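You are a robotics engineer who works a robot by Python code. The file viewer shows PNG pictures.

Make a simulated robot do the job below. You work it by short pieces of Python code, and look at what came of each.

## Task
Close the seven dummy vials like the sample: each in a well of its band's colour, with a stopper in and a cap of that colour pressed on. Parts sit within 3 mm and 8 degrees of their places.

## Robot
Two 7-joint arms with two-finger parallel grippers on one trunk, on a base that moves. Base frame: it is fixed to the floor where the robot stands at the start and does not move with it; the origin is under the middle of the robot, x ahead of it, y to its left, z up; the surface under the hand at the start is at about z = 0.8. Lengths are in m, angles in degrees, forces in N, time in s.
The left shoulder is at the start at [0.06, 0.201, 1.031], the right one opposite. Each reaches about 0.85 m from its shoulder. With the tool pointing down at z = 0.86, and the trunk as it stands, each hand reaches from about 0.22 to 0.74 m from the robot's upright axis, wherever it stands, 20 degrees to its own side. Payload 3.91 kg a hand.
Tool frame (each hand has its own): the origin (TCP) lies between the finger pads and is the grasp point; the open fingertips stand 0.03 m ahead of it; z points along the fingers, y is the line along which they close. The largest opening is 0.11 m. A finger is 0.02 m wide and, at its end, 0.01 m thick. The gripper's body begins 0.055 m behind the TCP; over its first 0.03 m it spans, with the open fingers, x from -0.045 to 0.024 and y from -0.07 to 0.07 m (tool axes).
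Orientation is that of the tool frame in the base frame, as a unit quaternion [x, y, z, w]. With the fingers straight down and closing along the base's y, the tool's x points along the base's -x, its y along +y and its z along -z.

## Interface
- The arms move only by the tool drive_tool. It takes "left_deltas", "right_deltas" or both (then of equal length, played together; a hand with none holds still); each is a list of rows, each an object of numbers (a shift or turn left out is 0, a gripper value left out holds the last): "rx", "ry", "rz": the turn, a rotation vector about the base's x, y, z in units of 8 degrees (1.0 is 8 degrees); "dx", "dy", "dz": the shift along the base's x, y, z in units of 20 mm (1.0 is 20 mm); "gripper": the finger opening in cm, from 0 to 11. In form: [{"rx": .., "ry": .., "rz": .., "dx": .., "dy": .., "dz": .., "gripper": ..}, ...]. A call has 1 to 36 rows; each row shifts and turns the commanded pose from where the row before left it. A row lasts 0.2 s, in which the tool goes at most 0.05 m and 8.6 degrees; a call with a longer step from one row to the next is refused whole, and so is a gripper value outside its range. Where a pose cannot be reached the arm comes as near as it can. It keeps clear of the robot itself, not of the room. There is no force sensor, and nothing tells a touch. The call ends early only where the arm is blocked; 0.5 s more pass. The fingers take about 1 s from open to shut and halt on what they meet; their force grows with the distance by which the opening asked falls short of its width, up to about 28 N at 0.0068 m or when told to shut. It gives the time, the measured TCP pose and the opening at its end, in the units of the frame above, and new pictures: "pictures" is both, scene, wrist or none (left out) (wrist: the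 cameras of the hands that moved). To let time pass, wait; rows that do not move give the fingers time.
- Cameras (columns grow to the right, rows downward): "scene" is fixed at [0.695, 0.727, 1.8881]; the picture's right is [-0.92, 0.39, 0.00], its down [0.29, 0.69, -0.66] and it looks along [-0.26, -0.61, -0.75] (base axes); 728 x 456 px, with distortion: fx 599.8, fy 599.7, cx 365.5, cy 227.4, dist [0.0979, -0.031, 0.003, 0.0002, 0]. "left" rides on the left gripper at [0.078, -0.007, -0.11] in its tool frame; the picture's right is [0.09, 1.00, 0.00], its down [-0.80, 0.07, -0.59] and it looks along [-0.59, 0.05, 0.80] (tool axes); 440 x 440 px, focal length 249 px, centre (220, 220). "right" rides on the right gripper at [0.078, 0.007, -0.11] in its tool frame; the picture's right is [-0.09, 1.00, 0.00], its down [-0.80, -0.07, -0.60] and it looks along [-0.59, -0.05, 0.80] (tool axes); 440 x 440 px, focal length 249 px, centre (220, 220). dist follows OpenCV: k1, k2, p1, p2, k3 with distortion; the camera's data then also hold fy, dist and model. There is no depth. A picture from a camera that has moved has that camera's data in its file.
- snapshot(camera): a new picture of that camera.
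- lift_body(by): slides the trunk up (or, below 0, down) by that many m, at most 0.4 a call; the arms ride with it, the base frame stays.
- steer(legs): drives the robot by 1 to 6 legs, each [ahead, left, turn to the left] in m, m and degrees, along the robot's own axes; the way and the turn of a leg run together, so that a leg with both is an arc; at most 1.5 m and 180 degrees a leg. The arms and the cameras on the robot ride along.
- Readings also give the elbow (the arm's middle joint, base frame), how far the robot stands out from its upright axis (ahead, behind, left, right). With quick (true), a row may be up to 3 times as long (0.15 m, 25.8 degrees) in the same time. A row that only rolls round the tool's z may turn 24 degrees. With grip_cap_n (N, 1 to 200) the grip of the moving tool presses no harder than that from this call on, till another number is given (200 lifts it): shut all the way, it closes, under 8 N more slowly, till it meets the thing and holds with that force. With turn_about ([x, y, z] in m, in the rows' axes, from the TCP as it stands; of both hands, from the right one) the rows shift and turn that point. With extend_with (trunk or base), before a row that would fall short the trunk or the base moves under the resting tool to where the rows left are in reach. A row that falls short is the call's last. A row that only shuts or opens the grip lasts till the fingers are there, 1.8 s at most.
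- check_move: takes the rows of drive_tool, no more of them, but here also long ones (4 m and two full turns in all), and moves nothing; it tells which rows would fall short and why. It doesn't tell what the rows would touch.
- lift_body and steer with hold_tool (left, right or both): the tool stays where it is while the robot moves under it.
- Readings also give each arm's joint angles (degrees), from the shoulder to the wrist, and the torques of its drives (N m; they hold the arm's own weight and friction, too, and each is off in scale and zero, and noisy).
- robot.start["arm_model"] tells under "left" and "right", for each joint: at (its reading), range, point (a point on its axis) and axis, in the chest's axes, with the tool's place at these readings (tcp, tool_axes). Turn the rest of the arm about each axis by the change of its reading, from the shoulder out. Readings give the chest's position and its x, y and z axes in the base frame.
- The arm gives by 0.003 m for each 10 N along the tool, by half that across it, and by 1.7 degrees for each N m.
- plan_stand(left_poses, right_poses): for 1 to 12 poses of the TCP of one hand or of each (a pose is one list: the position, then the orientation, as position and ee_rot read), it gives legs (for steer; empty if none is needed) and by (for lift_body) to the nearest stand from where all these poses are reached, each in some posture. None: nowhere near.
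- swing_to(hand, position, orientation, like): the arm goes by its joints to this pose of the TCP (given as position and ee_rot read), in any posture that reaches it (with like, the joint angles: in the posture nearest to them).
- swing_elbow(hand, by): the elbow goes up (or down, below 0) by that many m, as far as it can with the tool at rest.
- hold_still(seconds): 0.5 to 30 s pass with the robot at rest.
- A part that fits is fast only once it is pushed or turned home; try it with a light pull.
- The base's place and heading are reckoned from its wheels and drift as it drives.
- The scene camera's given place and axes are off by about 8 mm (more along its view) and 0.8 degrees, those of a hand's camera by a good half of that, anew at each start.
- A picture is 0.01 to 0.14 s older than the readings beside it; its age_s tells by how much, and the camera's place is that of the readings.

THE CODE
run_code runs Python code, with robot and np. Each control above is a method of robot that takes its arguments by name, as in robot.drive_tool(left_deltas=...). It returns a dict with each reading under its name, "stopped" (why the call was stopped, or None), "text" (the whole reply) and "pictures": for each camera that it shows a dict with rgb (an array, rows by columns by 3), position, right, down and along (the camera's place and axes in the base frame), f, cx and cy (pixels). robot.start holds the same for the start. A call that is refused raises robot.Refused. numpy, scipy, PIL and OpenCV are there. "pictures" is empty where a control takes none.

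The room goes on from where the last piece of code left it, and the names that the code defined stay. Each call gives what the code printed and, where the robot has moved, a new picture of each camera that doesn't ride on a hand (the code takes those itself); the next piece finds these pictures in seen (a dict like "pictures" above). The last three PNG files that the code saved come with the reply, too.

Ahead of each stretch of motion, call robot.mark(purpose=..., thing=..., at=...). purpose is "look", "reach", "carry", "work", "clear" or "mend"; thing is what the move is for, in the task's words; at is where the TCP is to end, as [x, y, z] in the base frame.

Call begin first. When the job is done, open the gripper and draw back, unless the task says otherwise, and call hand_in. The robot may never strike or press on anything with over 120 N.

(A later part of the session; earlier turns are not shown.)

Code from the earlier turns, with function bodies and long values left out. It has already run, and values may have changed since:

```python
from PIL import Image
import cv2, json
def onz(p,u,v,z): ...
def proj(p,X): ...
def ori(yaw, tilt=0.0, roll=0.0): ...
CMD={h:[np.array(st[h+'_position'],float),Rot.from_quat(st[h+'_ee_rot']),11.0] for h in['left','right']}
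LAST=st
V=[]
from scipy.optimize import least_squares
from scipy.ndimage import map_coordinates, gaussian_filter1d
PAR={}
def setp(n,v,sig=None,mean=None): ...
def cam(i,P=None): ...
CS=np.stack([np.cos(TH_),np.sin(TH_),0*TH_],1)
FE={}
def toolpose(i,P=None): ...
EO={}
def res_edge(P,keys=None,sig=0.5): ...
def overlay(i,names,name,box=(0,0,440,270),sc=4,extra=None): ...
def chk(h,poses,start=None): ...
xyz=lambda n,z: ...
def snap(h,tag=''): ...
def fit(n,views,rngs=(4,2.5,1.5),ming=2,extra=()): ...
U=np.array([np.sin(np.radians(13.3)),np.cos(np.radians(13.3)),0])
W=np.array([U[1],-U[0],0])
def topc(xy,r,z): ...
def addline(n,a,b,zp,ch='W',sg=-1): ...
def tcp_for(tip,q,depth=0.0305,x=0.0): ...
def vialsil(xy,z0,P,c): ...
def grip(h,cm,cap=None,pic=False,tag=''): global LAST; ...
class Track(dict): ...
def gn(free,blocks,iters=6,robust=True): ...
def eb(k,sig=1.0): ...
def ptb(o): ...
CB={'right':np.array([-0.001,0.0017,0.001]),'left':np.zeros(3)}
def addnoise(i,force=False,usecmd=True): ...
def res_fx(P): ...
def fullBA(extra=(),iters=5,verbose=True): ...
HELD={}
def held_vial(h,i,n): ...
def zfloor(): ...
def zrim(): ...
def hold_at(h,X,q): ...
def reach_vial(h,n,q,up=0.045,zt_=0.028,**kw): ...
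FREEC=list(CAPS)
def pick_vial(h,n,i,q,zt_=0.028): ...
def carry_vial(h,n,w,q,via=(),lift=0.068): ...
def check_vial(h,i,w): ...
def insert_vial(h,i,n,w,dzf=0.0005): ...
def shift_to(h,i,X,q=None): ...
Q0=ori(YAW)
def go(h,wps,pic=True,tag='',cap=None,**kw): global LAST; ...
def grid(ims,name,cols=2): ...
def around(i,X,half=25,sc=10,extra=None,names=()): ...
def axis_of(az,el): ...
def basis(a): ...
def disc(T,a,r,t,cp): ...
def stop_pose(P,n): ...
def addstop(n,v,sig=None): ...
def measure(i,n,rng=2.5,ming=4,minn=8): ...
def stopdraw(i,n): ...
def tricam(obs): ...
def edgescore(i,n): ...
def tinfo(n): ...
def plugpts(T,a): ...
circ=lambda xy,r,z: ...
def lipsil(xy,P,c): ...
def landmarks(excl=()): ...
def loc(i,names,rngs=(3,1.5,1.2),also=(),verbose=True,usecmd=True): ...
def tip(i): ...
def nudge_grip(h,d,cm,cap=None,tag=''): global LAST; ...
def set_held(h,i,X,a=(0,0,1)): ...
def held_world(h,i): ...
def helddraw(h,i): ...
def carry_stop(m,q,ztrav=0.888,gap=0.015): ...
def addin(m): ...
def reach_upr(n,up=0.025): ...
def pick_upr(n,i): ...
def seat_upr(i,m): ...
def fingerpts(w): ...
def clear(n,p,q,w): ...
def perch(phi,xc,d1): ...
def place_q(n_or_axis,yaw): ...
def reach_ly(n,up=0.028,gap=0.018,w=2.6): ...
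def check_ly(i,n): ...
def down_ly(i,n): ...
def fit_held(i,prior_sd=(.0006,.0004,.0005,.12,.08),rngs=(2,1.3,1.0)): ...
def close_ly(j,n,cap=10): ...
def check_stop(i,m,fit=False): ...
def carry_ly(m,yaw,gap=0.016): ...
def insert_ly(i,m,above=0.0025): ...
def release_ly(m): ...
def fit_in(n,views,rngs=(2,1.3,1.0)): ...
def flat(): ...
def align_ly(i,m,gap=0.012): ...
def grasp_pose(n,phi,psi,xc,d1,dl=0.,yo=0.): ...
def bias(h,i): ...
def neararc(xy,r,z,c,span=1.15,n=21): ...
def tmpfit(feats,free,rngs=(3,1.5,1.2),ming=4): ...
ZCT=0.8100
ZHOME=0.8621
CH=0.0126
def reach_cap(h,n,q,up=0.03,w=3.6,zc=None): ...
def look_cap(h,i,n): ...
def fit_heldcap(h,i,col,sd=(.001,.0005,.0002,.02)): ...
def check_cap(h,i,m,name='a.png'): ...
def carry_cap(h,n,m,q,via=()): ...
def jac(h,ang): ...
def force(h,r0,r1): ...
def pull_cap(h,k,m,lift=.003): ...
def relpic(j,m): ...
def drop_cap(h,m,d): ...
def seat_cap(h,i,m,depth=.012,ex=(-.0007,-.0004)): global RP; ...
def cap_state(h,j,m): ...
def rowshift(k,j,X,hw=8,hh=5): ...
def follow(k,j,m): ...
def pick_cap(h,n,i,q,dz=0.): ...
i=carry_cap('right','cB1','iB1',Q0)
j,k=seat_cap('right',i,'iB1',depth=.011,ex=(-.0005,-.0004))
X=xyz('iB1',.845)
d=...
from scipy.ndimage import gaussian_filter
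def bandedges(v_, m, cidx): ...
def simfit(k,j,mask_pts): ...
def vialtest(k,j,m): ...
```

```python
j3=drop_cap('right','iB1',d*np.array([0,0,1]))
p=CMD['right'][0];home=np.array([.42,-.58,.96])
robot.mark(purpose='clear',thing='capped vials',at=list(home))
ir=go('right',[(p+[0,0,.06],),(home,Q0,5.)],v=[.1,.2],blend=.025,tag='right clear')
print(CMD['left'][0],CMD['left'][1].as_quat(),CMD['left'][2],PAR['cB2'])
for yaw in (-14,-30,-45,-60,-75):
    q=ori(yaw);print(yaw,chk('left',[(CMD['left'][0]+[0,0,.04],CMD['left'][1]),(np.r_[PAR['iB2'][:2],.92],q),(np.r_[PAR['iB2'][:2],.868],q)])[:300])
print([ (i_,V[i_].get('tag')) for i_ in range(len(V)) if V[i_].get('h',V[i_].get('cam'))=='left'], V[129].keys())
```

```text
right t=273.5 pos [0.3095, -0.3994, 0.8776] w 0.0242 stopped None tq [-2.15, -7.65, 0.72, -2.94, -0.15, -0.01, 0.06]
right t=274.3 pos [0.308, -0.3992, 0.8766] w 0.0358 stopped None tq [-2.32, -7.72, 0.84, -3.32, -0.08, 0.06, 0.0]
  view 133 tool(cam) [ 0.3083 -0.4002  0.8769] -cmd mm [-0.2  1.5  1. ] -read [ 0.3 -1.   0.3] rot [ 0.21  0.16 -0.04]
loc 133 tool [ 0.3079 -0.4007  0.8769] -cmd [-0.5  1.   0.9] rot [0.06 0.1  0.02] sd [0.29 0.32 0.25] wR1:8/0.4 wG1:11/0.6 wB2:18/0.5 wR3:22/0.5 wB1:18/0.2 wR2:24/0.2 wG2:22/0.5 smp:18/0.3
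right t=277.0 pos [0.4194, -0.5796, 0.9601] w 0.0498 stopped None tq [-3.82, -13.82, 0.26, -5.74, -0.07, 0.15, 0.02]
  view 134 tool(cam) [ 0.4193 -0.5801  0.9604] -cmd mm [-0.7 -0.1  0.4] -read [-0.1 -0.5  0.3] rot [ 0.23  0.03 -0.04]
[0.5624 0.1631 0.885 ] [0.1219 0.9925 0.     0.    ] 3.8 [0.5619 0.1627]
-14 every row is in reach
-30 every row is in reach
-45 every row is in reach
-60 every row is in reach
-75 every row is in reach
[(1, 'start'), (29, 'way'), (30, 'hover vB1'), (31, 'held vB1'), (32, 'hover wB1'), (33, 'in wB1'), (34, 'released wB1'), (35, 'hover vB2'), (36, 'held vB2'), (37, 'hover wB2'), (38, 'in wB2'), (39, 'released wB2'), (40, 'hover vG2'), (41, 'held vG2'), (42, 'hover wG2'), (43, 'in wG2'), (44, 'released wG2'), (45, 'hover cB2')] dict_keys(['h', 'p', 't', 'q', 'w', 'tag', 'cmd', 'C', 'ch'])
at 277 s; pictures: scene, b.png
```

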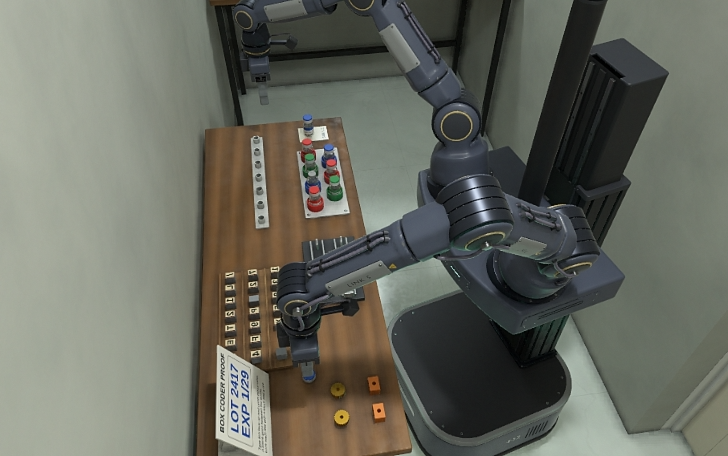

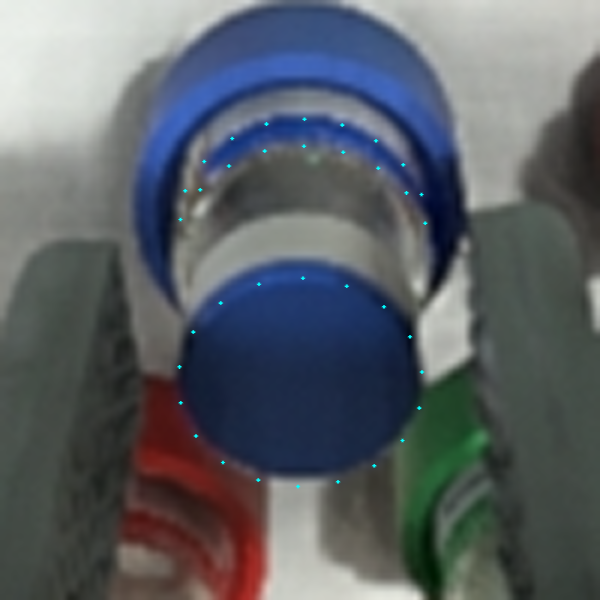

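```python
LAST_R=LAST
print(toolpose(45)[0],V[45]['t'],V[45]['cmd'] if 'cmd' in V[45] else None, PAR['cap'])
print({k_:v_ for k_,v_ in LAST.items() if k_.startswith('left')})
il=snap('left','hover cB2')
old=PAR['cB2'].copy();fit('cB2',[il],ming=6);print(old,PAR['cB2'],(tip(il)-xyz('cB2',ZCT))*1e3,(tip(45)-np.r_[old,ZCT])*1e3)
im=overlay(il,['cB2'],'c.png',sc=3,box=(0,0,440,300))
```

```text
[0.5618 0.1632 0.8856] [0.5617 0.1639 0.886 ] (array([0.5624, 0.1631, 0.885 ]), array([0.1219, 0.9925, 0.    , 0.    ])) [0.0124 0.0113 0.0016]
{'left_position': [0.561, 0.1631, 0.8856], 'left_ee_rot': [0.119, 0.993, 0.002, 0.003], 'left_width': 0.0376, 'left_joint angles': [-7.2, 47.5, -1.2, 78.6, -22.8, 58.0, 5.5], 'left_joint torques': [-6.72, -14.48, 2.72, -6.04, 0.05, 0.01, 0.02], 'left_elbow': [0.3063, 0.2547, 1.2561]}
  view 135 tool(cam) [0.5593 0.1644 0.8866] -cmd mm [-3.1  1.3  1.6] -read [-1.7  1.3  1. ] rot [ 0.11 -0.24  0.31]
cB2 [0.5599 0.164 ] sd [0.0001 0.0001] n [36] rms 0.14
[0.5619 0.1627] [0.5599 0.164 ] [-0.5045  0.4577 46.4092] [-0.0622  0.5101 45.4392]
at 277 s; pictures: c.png
```

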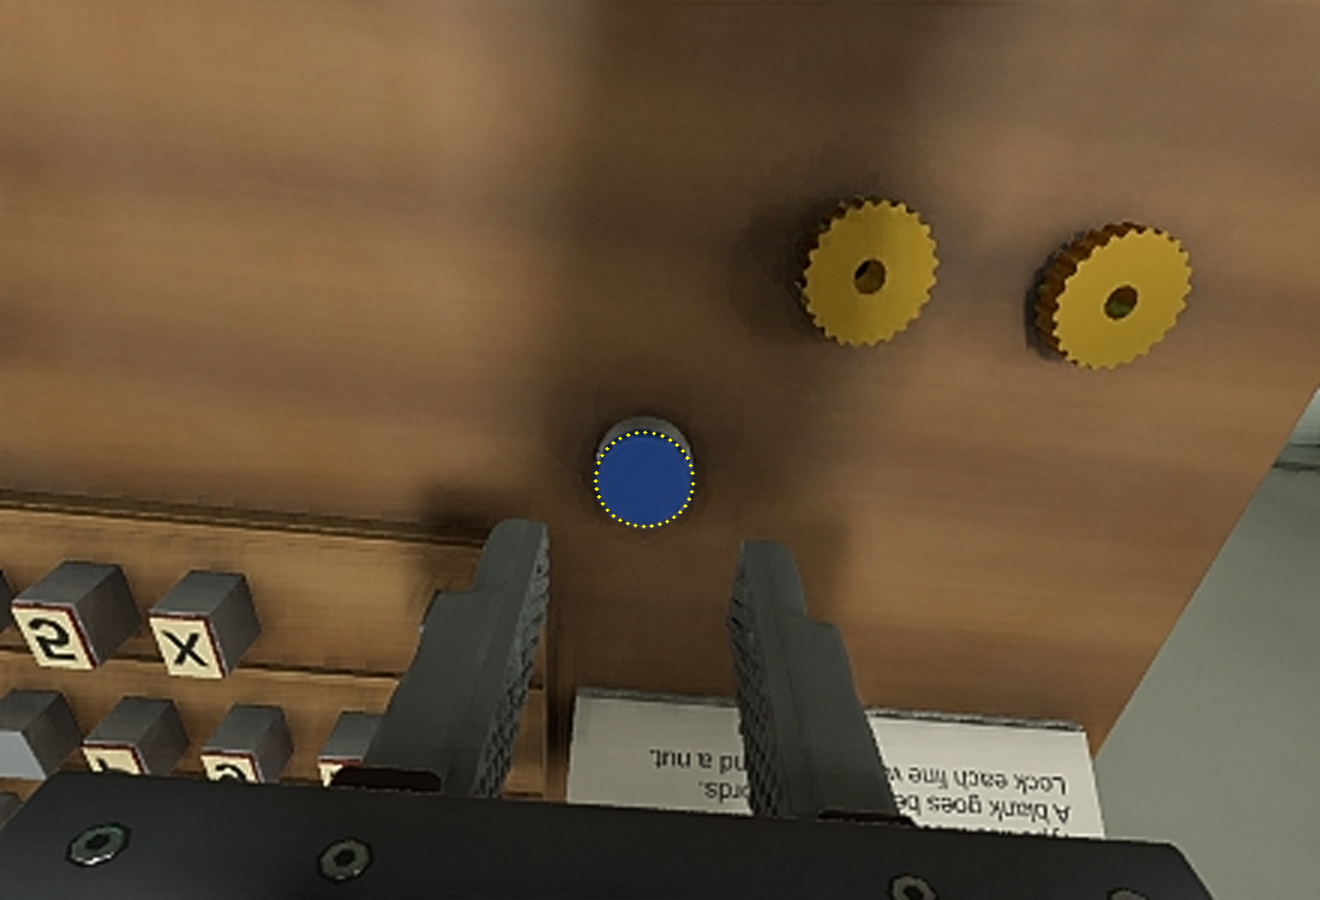

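```python
X=onz(cam(il),548/3,548/3,.81);print('case corner',(X[:2]-PAR['cB2'])@U[:2],(X[:2]-PAR['cB2'])@W[:2])
PAR['cB2']=old.copy()
p=CMD['left'][0];g=np.array([p[0]+.0002,p[1]-.0005,.8320])
robot.mark(purpose='reach',thing='blue cap',at=list(g))
go('left',[(g,)],v=.07,pic=False)
k=grip('left',0,cap=200,pic=True,tag='held cB2');FREEC.remove('cB2')
HELD['left']=np.array([0,0,.0212]);HELD['lefta']=toolpose(k)[1].T@np.array([0,0,1.])
hc=fit_heldcap('left',k,'B',(.002,.001,.002,.01));t,Rm=toolpose(k);T=t+Rm@hc;print(T)
grid([overlay(k,[],None,sc=2),around(k,T-[0,0,.008],34,8,extra=[circ(T,.0124,T[2])])],'a.png')
```

```text
case corner -0.024535006586824337 0.021184888673899973
left t=278.4 pos [0.5621, 0.1633, 0.8306] w 0.0376 stopped None tq [-6.7, -15.07, 2.58, -5.02, 0.0, -0.09, -0.02]
left t=279.2 pos [0.562, 0.1628, 0.8309] w 0.0238 stopped None tq [-6.97, -14.35, 2.72, -4.91, 0.2, -0.06, 0.01]
  view 136 tool(cam) [0.5601 0.1631 0.8319] -cmd mm [-2.5  0.5 -0.1] -read [-1.9  0.3  1. ] rot [ 0.19 -0.15  0.31]
held cap [ 0.49 -0.03 20.42] tilt 0.2 n 25 rms 0.30
[0.5597 0.1633 0.8114]
at 279 s; pictures: scene, a.png
```

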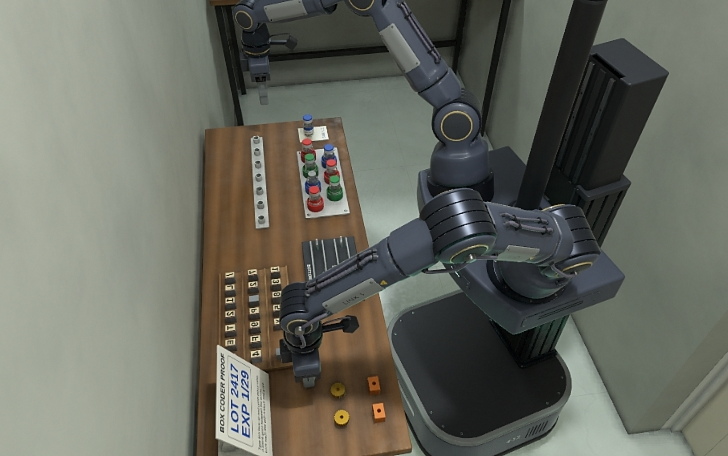

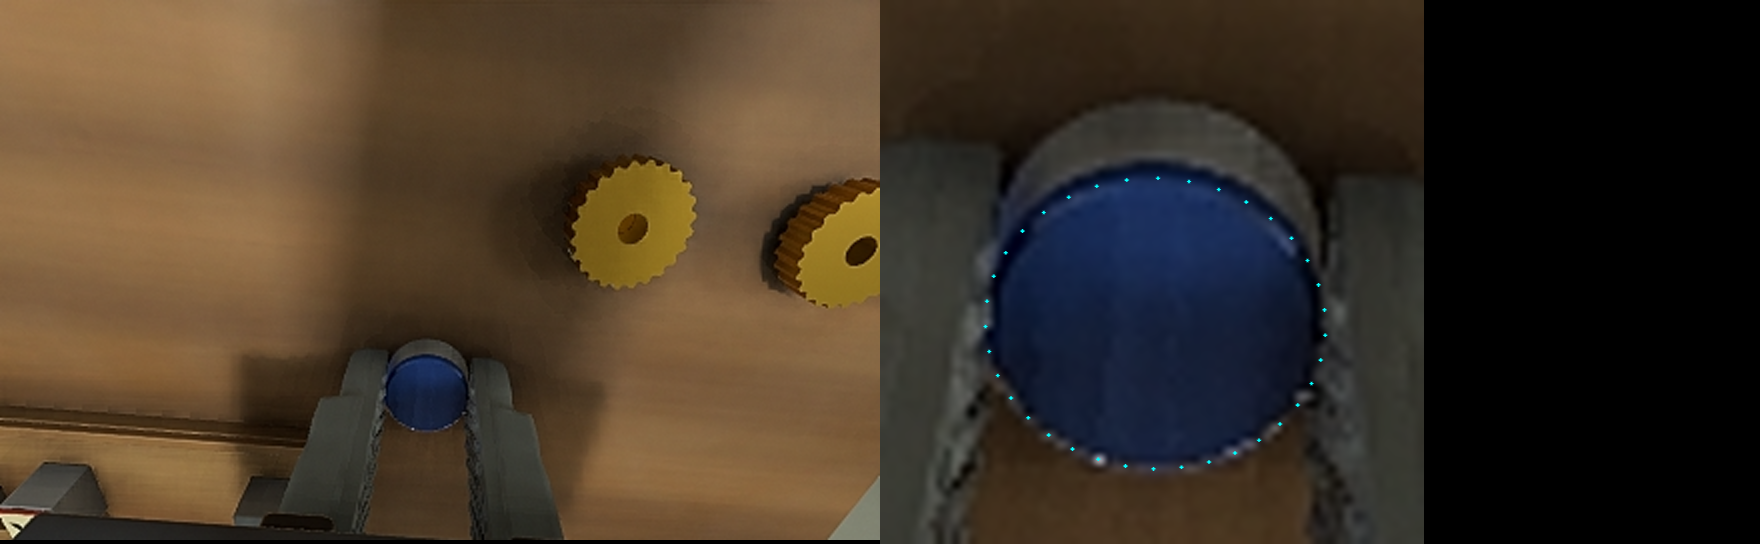

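```python
HELD['left']=hc.copy();qL=CMD['left'][1]
h='left';m='iB2'
p0=CMD[h][0];hv=hold_at(h,xyz(m,.8593+.004+CH),qL)-CB[h];z=hold_at(h,[0,0,.90],qL)[2]
robot.mark(purpose='carry',thing='blue cap',at=list(hold_at(h,xyz(m,ZHOME),qL)))
i=go(h,[(np.r_[p0[:2],z],),(np.r_[hv[:2],z],qL),(hv,)],v=[.12,.2,.05],w=38,blend=.02,tag='hover '+m)
check_cap(h,i,m)
print(LAST['left_joint angles'])
```

```text
left t=283.8 pos [0.3814, -0.3285, 0.8984] w 0.0239 stopped None tq [-4.33, -19.57, 1.22, -6.61, 0.04, -0.06, 0.05]
  view 137 tool(cam) [ 0.3795 -0.3277  0.8977] -cmd mm [-2.2 -0.4 -0.5] -read [-1.9  0.8 -0.7] rot [-0.06  0.11  0.23]
loc 137 tool [ 0.3804 -0.3293  0.8974] -cmd [-1.2 -2.1 -0.8] rot [-0.12  0.08  0.15] sd [0.31 0.31 0.26] wR1:27/0.2 wG1:24/0.3 wB2:22/0.2 wR3:26/0.3 wB1:27/0.3 wR2:22/0.4 wG2:23/0.4
held cap [ 0.57 -0.08 20.47] tilt 0.5 n 25 rms 0.16
cap top - home mm [-0.8483 -3.0117 14.8373] refit [-0.9383 -3.0399 14.7924]
[-57.0, 83.7, 5.0, 34.9, -15.6, 79.1, 49.9]
at 284 s; pictures: scene, a.png
```

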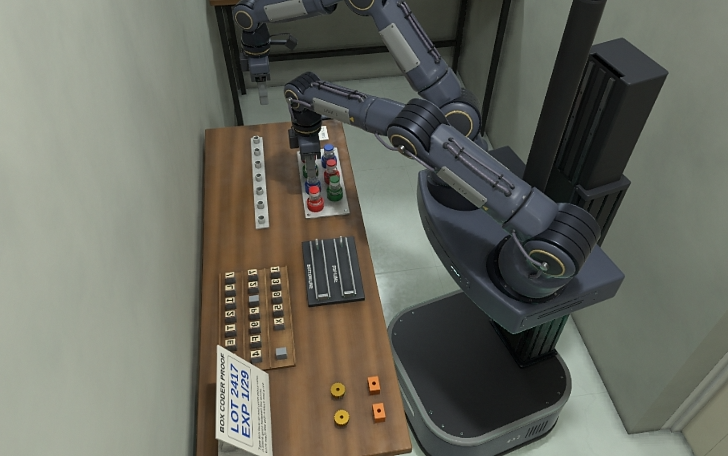

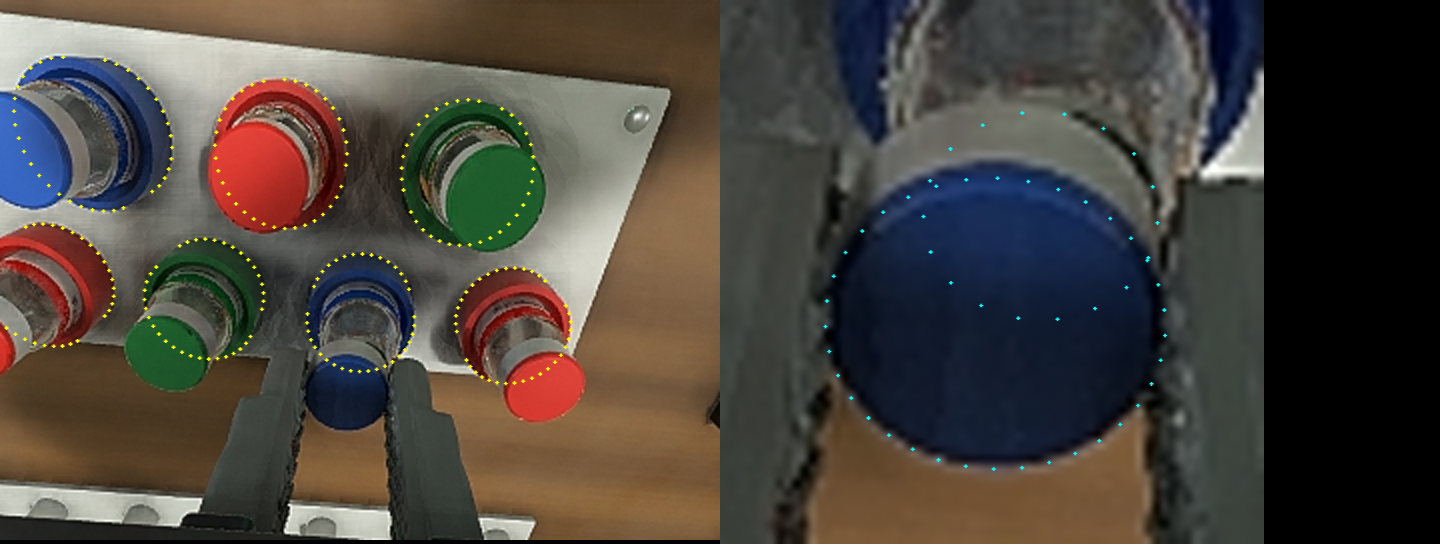

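```python
robot.mark(purpose='carry',thing='blue cap',at=list(hold_at('left',xyz('iB2',ZHOME),qL)))
i=go('left',[(CMD['left'][0]+[.0008,.0025,-.0022],)],v=.012,tag='hover iB2')
check_cap('left',i,'iB2')
```

```text
left t=284.6 pos [0.3815, -0.325, 0.8965] w 0.0239 stopped None tq [-4.97, -19.4, 1.27, -6.85, 0.05, -0.09, 0.09]
  view 138 tool(cam) [ 0.3802 -0.3257  0.8971] -cmd mm [-2.3 -1.   1.2] -read [-1.3 -0.7  0.6] rot [0.1  0.1  0.11]
loc 138 tool [ 0.3819 -0.3265  0.896 ] -cmd [-0.6 -1.8  0.1] rot [-0.04  0.03  0.16] sd [0.31 0.31 0.26] wR1:26/0.3 wG1:26/0.2 wB2:23/0.3 wR3:27/0.3 wB1:25/0.3 wR2:18/0.3 wG2:23/0.3
held cap [ 0.59 -0.08 20.44] tilt 0.6 n 25 rms 0.16
cap top - home mm [ 0.6127 -0.1819 13.455 ] refit [ 0.5095 -0.2046 13.4343]
at 285 s; pictures: scene, a.png
```

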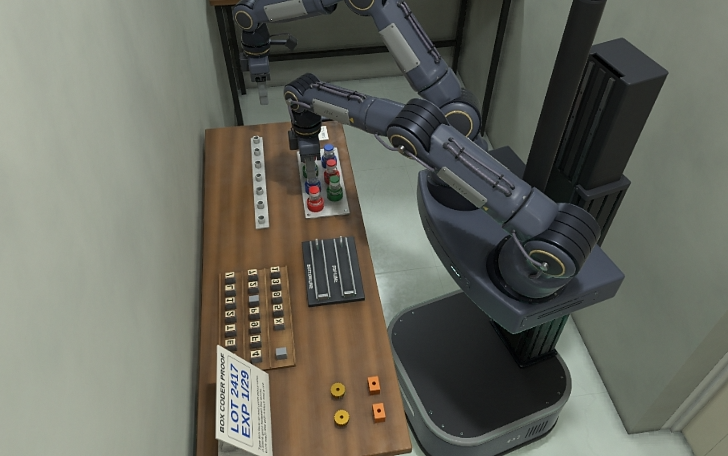

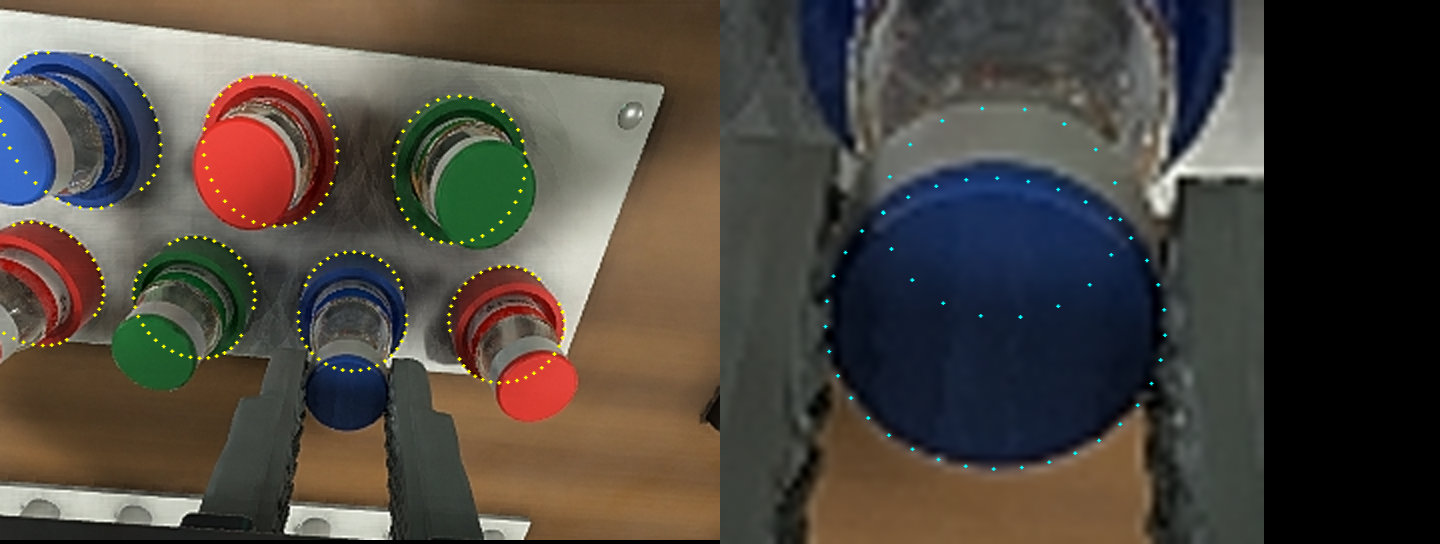

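```python
CB['left']=np.array([-.0006,-.0018,.0001])
j,k=seat_cap('left',i,'iB2',depth=.012,ex=(0,0))
X=xyz('iB2',.845)
grid([around(v_,X,50,6) for v_ in (j,k) if v_],'b.png')
if k and abs(force('left',RP,LAST)[2])>9:
    j2,d=pull_cap('left',k,'iB2',lift=.004);follow(k,j2,'iB2');vialtest(k,j2,'iB2')
```

```text
left t=286.2 pos [0.3812, -0.3256, 0.8837] w 0.0239 stopped None tq [-4.36, -16.32, 1.06, -4.75, 0.25, 0.13, 0.03]
  view 139 tool(cam) [ 0.3802 -0.3249  0.8854] -cmd mm [-1.7 -0.4  4. ] -read [-1.   0.7  1.7] rot [-0.1  -0.23  0.33]
loc 139 tool [ 0.3809 -0.3265  0.8833] -cmd [-0.9 -2.   1.9] rot [-0.1  -0.12  0.18] sd [0.29 0.29 0.23] wR1:26/0.3 wG1:24/0.2 wB2:25/0.3 wR3:26/0.3 wB1:24/0.4 wR2:21/0.4 wG2:23/0.3
held cap [ 0.57 -0.08 20.48] tilt 0.8 n 25 rms 0.18
cap top - home mm [-0.39 -0.24  0.76] slip mm -0.05
F [ 0.9483 -1.0759  4.9645]
left t=287.6 pos [0.3818, -0.3254, 0.8789] w 0.0243 stopped None tq [-1.97, -9.27, 0.0, -1.06, 0.01, -0.57, 0.14]
  view 140 tool(cam) [ 0.3804 -0.327   0.8782] -cmd mm [-1.4 -2.4  8.8] -read [-1.4 -1.6 -0.7] rot [-0.33  0.03  0.17]
loc 140 tool [ 0.382  -0.327   0.8787] -cmd [ 0.2 -2.4  9.3] rot [-0.26 -0.07  0.1 ] sd [0.28 0.28 0.23] wR1:26/0.3 wG1:25/0.3 wB2:24/0.5 wR3:27/0.4 wB1:22/0.3 wR2:21/0.3 wG2:23/0.2
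held cap [ 0.67 -0.15 16.79] tilt 0.9 n 23 rms 0.16
cap top - home mm [ 0.6  -0.76 -0.14] slip mm 3.64
F [-2.6972  1.6418 13.2107]
left t=288.9 pos [0.3823, -0.3232, 0.8826] w 0.024 stopped None tq [-4.22, -18.97, 1.55, -7.03, 0.21, 0.17, -0.03]
  view 141 tool(cam) [ 0.3808 -0.3242  0.8832] -cmd mm [-1.1  0.3  0.6] -read [-1.5 -1.   0.6] rot [-0.03  0.05  0.24]
loc 141 tool [ 0.3812 -0.3255  0.8819] -cmd [-0.6 -0.9 -0.8] rot [-0.04  0.04  0.14] sd [0.29 0.29 0.23] wR1:26/0.3 wG1:24/0.2 wB2:21/0.4 wR3:26/0.3 wB1:24/0.4 wR2:20/0.3 wG2:23/0.3
held cap [ 0.78 -0.09 16.24] tilt 0.7 n 25 rms 0.12
cap top - home mm [-0.34  0.87  3.52] slip mm 0.54
band [ 0.052 -0.25   0.1  ] if left behind [-2.27 -0.24] | cap [ 0.002 -0.25   0.2  ] | well [ 0.002 -2.     0.2  ] [-2.24  0.09]
iB2 vial seen [-0.5  -0.04 -2.73] static would be [-2.24 -0.4  -1.98] | well seen [-2.05 -0.59 -2.86] pred [-2.2  -0.06 -1.83]
at 289 s; pictures: scene, b.png, a.png
```

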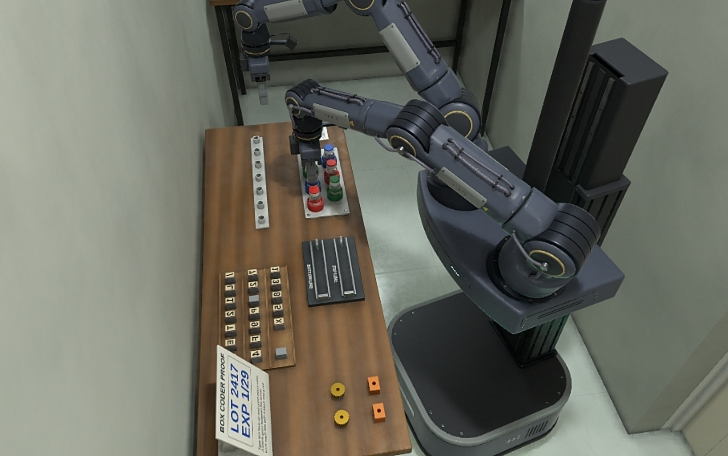

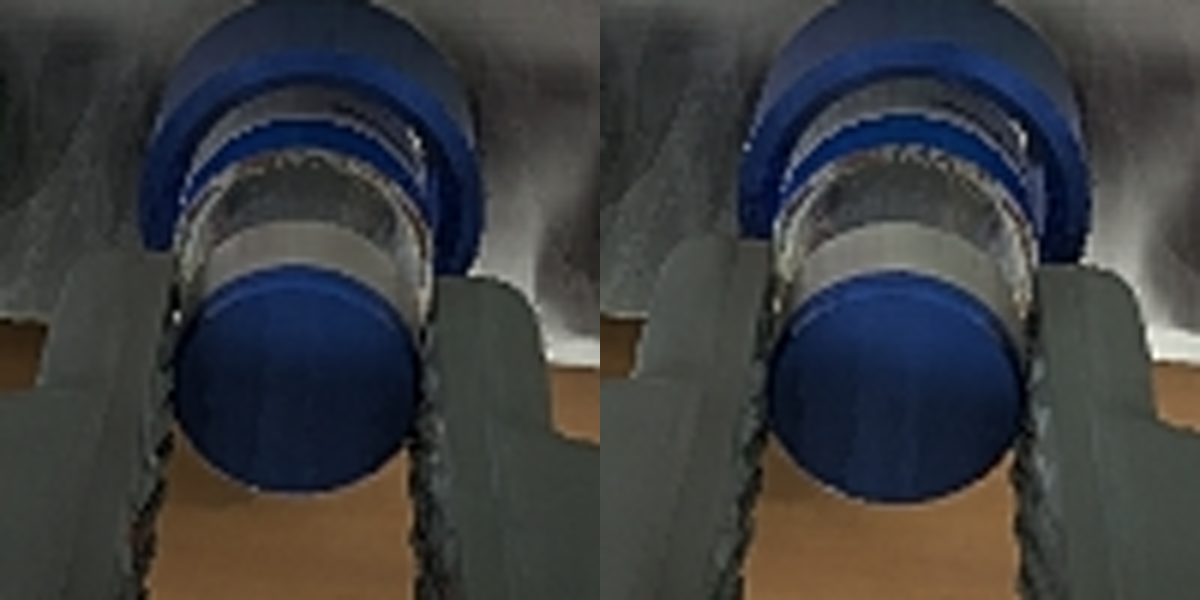

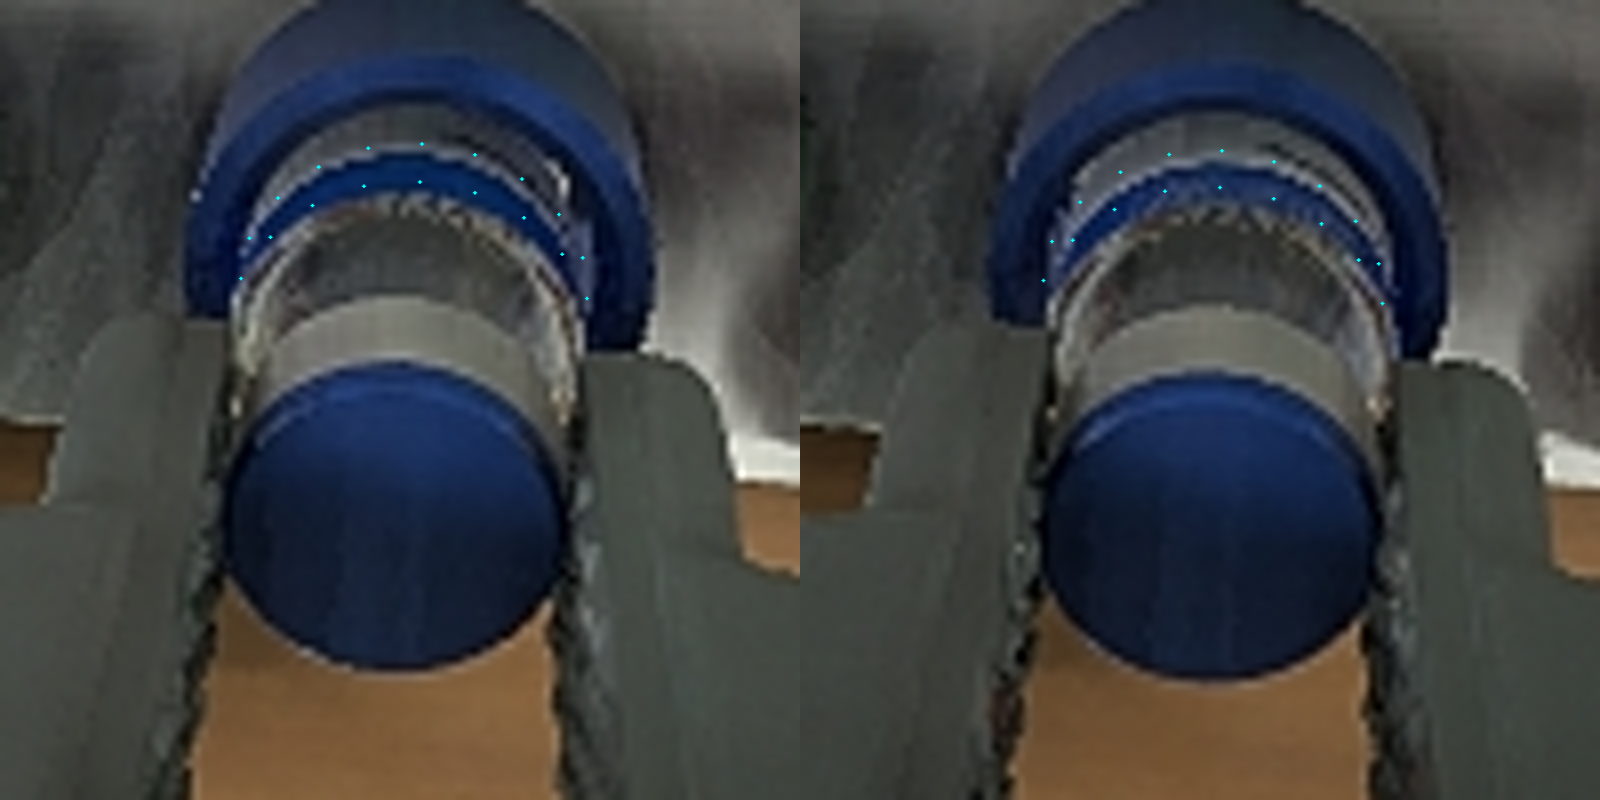

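```python
j3=drop_cap('left','iB2',np.array([0,.8,2.2]))
p=CMD['left'][0];up=np.array([.372,-.315,.965])
robot.mark(purpose='clear',thing='capped vials',at=list(up))
iu=go('left',[(p+[0,0,.04],),(up,qL,5.)],v=[.1,.14],blend=.02,tag='left up')
loc(iu,landmarks())
im=overlay(iu,[],'c.png',sc=4,box=(0,0,440,290),extra=[circ(PAR['w'+m_],.0124,ZHOME-.001)[::2] for m_ in('R1','R2','R3','G1','G2','B1','B2')])
```

```text
left t=289.5 pos [0.3817, -0.3251, 0.8781] w 0.024 stopped None tq [-3.25, -18.36, 0.6, -5.99, -0.1, -0.14, -0.04]
left t=290.5 pos [0.3808, -0.3249, 0.878] w 0.0361 stopped None tq [-4.9, -18.8, 1.37, -7.09, 0.11, 0.06, -0.01]
  view 142 tool(cam) [ 0.3821 -0.3242  0.8773] -cmd mm [ 0.2  0.7 -1.2] -read [ 1.3  0.7 -0.7] rot [-0.05  0.22  0.22]
loc 142 tool [ 0.3812 -0.3258  0.878 ] -cmd [-0.6 -0.9 -0.4] rot [-0.08  0.12  0.17] sd [0.28 0.29 0.23] wR1:23/0.3 wG1:25/0.3 wB2:24/0.3 wR3:25/0.3 wB1:22/0.4 wR2:20/0.3 wG2:25/0.3
left t=292.3 pos [0.3718, -0.3181, 0.966] w 0.05 stopped None tq [-4.35, -18.08, 1.22, -7.38, 0.07, 0.05, -0.01]
  view 143 tool(cam) [ 0.3708 -0.3172  0.9663] -cmd mm [-1.2 -2.2  1.3] -read [-1.   0.9  0.3] rot [-0.07  0.29  0.34]
loc 143 tool [ 0.3712 -0.318   0.9654] -cmd [-0.8 -3.   0.4] rot [-0.06  0.18  0.19] sd [0.36 0.37 0.34] wR1:26/0.3 wG1:26/0.3 wB2:26/0.4 wR3:24/0.2 wB1:27/0.4 wR2:23/0.5 wG2:32/0.4 s2:36/0.1 s6:36/0.2
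at 292 s; pictures: scene, b.png, c.png
```

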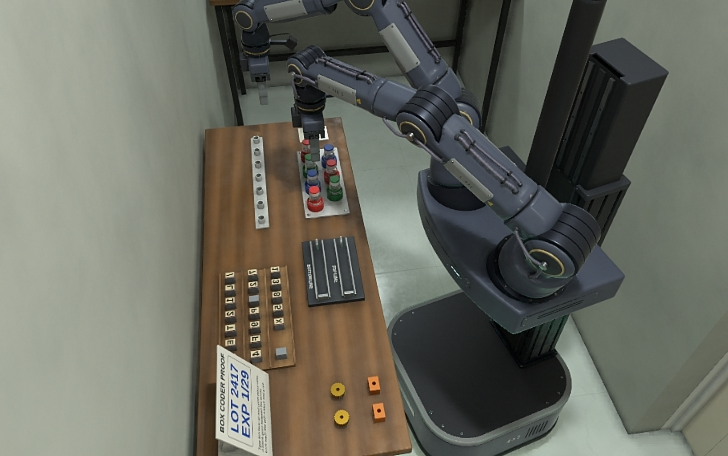

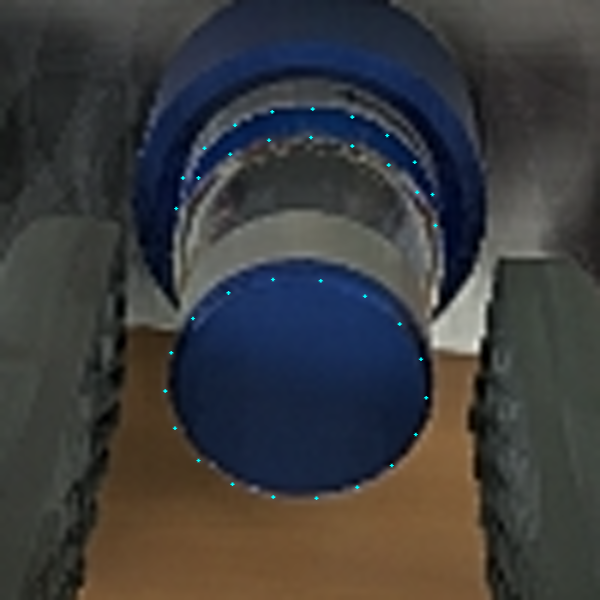

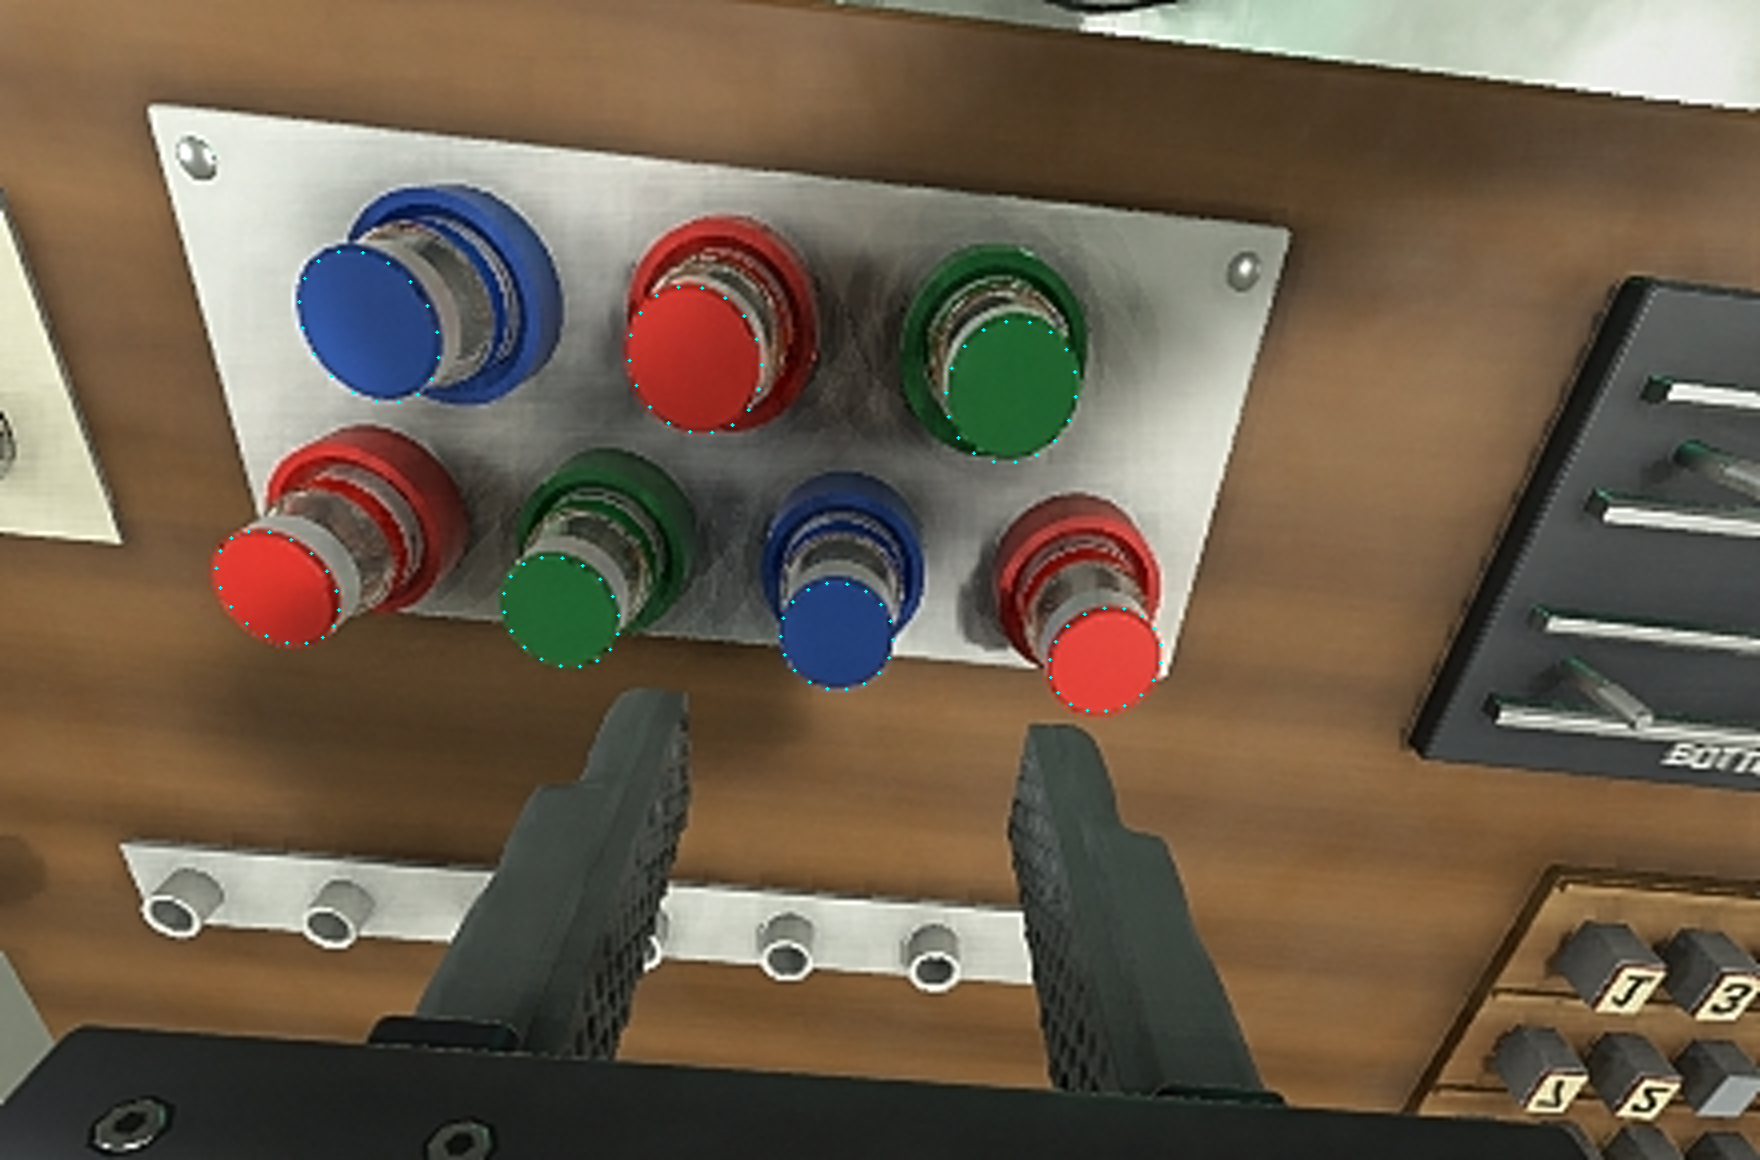

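```python
def capfit(n,col,x0,views):
    setp('fc',x0,(.003,.003,.003))
    def f(P,c):
        T=P['fc'];N=np.c_[CS,0*CS[:,0]];side=(N@(c['position']-T))>P['cap'][0]
        return T+P['cap'][0]*N-side[:,None]*np.array([0,0,P['cap'][2]]),np.c_[-CS[:,1],CS[:,0],0*CS[:,0]]
    FE['fc']=(f,col,-1)
    for rg in (3,1.5,1.2):
        for v_ in views: measure(v_,'fc',rng=rg,ming=4)
        ks=[(v_,'fc') for v_ in views if (v_,'fc') in EO];sd=gn(['fc'],[eb(k_,.7) for k_ in ks])
    rms=res_edge(PAR,ks,1).std()
    for k_ in ks: EO.pop(k_)
    return PAR['fc'].copy(),sd['fc'],len(ks),rms
for m_,vs_ in dict(R1=[143,129,122],R2=[143,142,138,129],R3=[143,142,138,122],G1=[143,142,138],G2=[143,142,138,122],B1=[143,142,138],B2=[143,142]).items():
    T,sd_,n_,rms=capfit(m_,m_[0],np.r_[PAR['w'+m_][:2],ZHOME-.001],vs_)
    print(m_,'off well centre mm',np.round((T[:2]-PAR['w'+m_][:2])*1e3,1),'top z %.4f'%T[2],'sd',np.round(sd_*1e3,2),n_,'rms %.2f'%rms)
print('sample',PAR['smp'],capfit('smp','B',np.r_[PAR['smp'][:2],.8595],[129,96,97])[0])
end=np.array([.40,.12,1.0])
robot.mark(purpose='clear',thing='capped vials',at=list(end))
ie=go('left',[(end,qL,5.)],v=.22,tag='left clear')
s_=robot.snapshot(camera='scene')['pictures']['scene']['rgb']
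Image.fromarray(cv2.resize(s_[100:260,195:385],None,fx=7,fy=7,interpolation=cv2.INTER_CUBIC)).save('a.png')
Image.fromarray(np.concatenate([robot.start['pictures']['scene']['rgb'][100:456,190:430],s_[100:456,190:430]],1)).resize((1440,1068),Image.BICUBIC).save('b.png')
```

```text
Traceback (most recent call last):
  File "code116", line 14, in <module>
    T,sd_,n_,rms=capfit(m_,m_[0],np.r_[PAR['w'+m_][:2],ZHOME-.001],vs_)
                 ~~~~~~^^^^^^^^^^^^^^^^^^^^^^^^^^^^^^^^^^^^^^^^^^^^^^^^
  File "code116", line 8, in capfit
    for v_ in views: measure(v_,'fc',rng=rg,ming=4)
                     ~~~~~~~^^^^^^^^^^^^^^^^^^^^^^^
  File "code42", line 21, in measure
    c=cam(i);fn,k,sg=FE[n];X,Tn=fn(PAR,c)
                                ~~^^^^^^^
  File "code116", line 4, in f
    T=P['fc'];N=np.c_[CS,0*CS[:,0]];side=(N@(c['position']-T))>P['cap'][0]
                                          ~^^~~~~~~~~~~~~~~~~
ValueError: matmul: Input operand 1 has a mismatch in its core dimension 0, with gufunc signature (n?,k),(k,m?)->(n?,m?) (size 3 is different from 4)
at 292 s; pictures: none, as the robot has not moved
```

```python
def capfit(n,col,x0,views):
    setp('fc',x0,(.003,.003,.003))
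    def f(P,c):
        T=P['fc'];N=np.c_[CS[:,:2],0*CS[:,0]];side=(N@(c['position']-T))>P['cap'][0]
        return T+P['cap'][0]*N-side[:,None]*np.array([0,0,P['cap'][2]]),np.c_[-CS[:,1],CS[:,0],0*CS[:,0]]
    FE['fc']=(f,col,-1)
    for rg in (3,1.5,1.2):
        for v_ in views: measure(v_,'fc',rng=rg,ming=4)
        ks=[(v_,'fc') for v_ in views if (v_,'fc') in EO];sd=gn(['fc'],[eb(k_,.7) for k_ in ks])
    rms=res_edge(PAR,ks,1).std()
    for k_ in ks: EO.pop(k_)
    return PAR['fc'].copy(),sd['fc'],len(ks),rms
for m_,vs_ in dict(R1=[143,129,122],R2=[143,142,138,129],R3=[143,142,138,122],G1=[143,142,138],G2=[143,142,138,122],B1=[143,142,138],B2=[143,142]).items():
    T,sd_,n_,rms=capfit(m_,m_[0],np.r_[PAR['w'+m_][:2],ZHOME-.001],vs_)
    print(m_,'off well centre mm',np.round((T[:2]-PAR['w'+m_][:2])*1e3,1),'top z %.4f'%T[2],'sd',np.round(sd_*1e3,2),n_,'rms %.2f'%rms)
print('sample',PAR['smp'],capfit('smp','B',np.r_[PAR['smp'][:2],.8595],[129,96,97])[0])
```

```text
R1 off well centre mm [ 0.4 -1. ] top z 0.8609 sd [0.25 0.44 0.59] 2 rms 0.20
R2 off well centre mm [-0.4 -0.1] top z 0.8625 sd [0.05 0.05 0.17] 4 rms 0.27
R3 off well centre mm [ 0.3 -0.2] top z 0.8622 sd [0.25 0.13 0.36] 4 rms 0.31
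G1 off well centre mm [-0.7  0.1] top z 0.8626 sd [0.19 0.23 0.41] 3 rms 0.27
G2 off well centre mm [-0.9  0.5] top z 0.8621 sd [0.08 0.07 0.25] 4 rms 0.29
B1 off well centre mm [-0.8  1. ] top z 0.8626 sd [0.05 0.24 0.38] 3 rms 0.29
B2 off well centre mm [-1.1  0.2] top z 0.8628 sd [0.29 0.11 0.53] 2 rms 0.31
sample [ 0.3169 -0.5413  0.8595] [ 0.3167 -0.5408  0.86  ]
at 292 s; pictures: none, as the robot has not moved
```

```python
end=np.array([.40,.12,1.0])
robot.mark(purpose='clear',thing='capped vials',at=list(end))
ie=go('left',[(end,qL,5.)],v=.22,pic=False)
s_=robot.snapshot(camera='scene')['pictures']['scene']['rgb']
Image.fromarray(cv2.resize(s_[100:260,195:385],None,fx=7,fy=7,interpolation=cv2.INTER_CUBIC)).save('a.png')
Image.fromarray(np.concatenate([robot.start['pictures']['scene']['rgb'][100:456,190:430],s_[100:456,190:430]],1)).resize((1440,1068),Image.BICUBIC).save('b.png')
```

```text
left t=295.1 pos [0.3995, 0.1208, 1.0006] w 0.05 stopped None tq [-4.42, -7.78, 2.24, -5.99, -0.08, -0.11, 0.08]
at 295 s; pictures: scene, a.png, b.png
```

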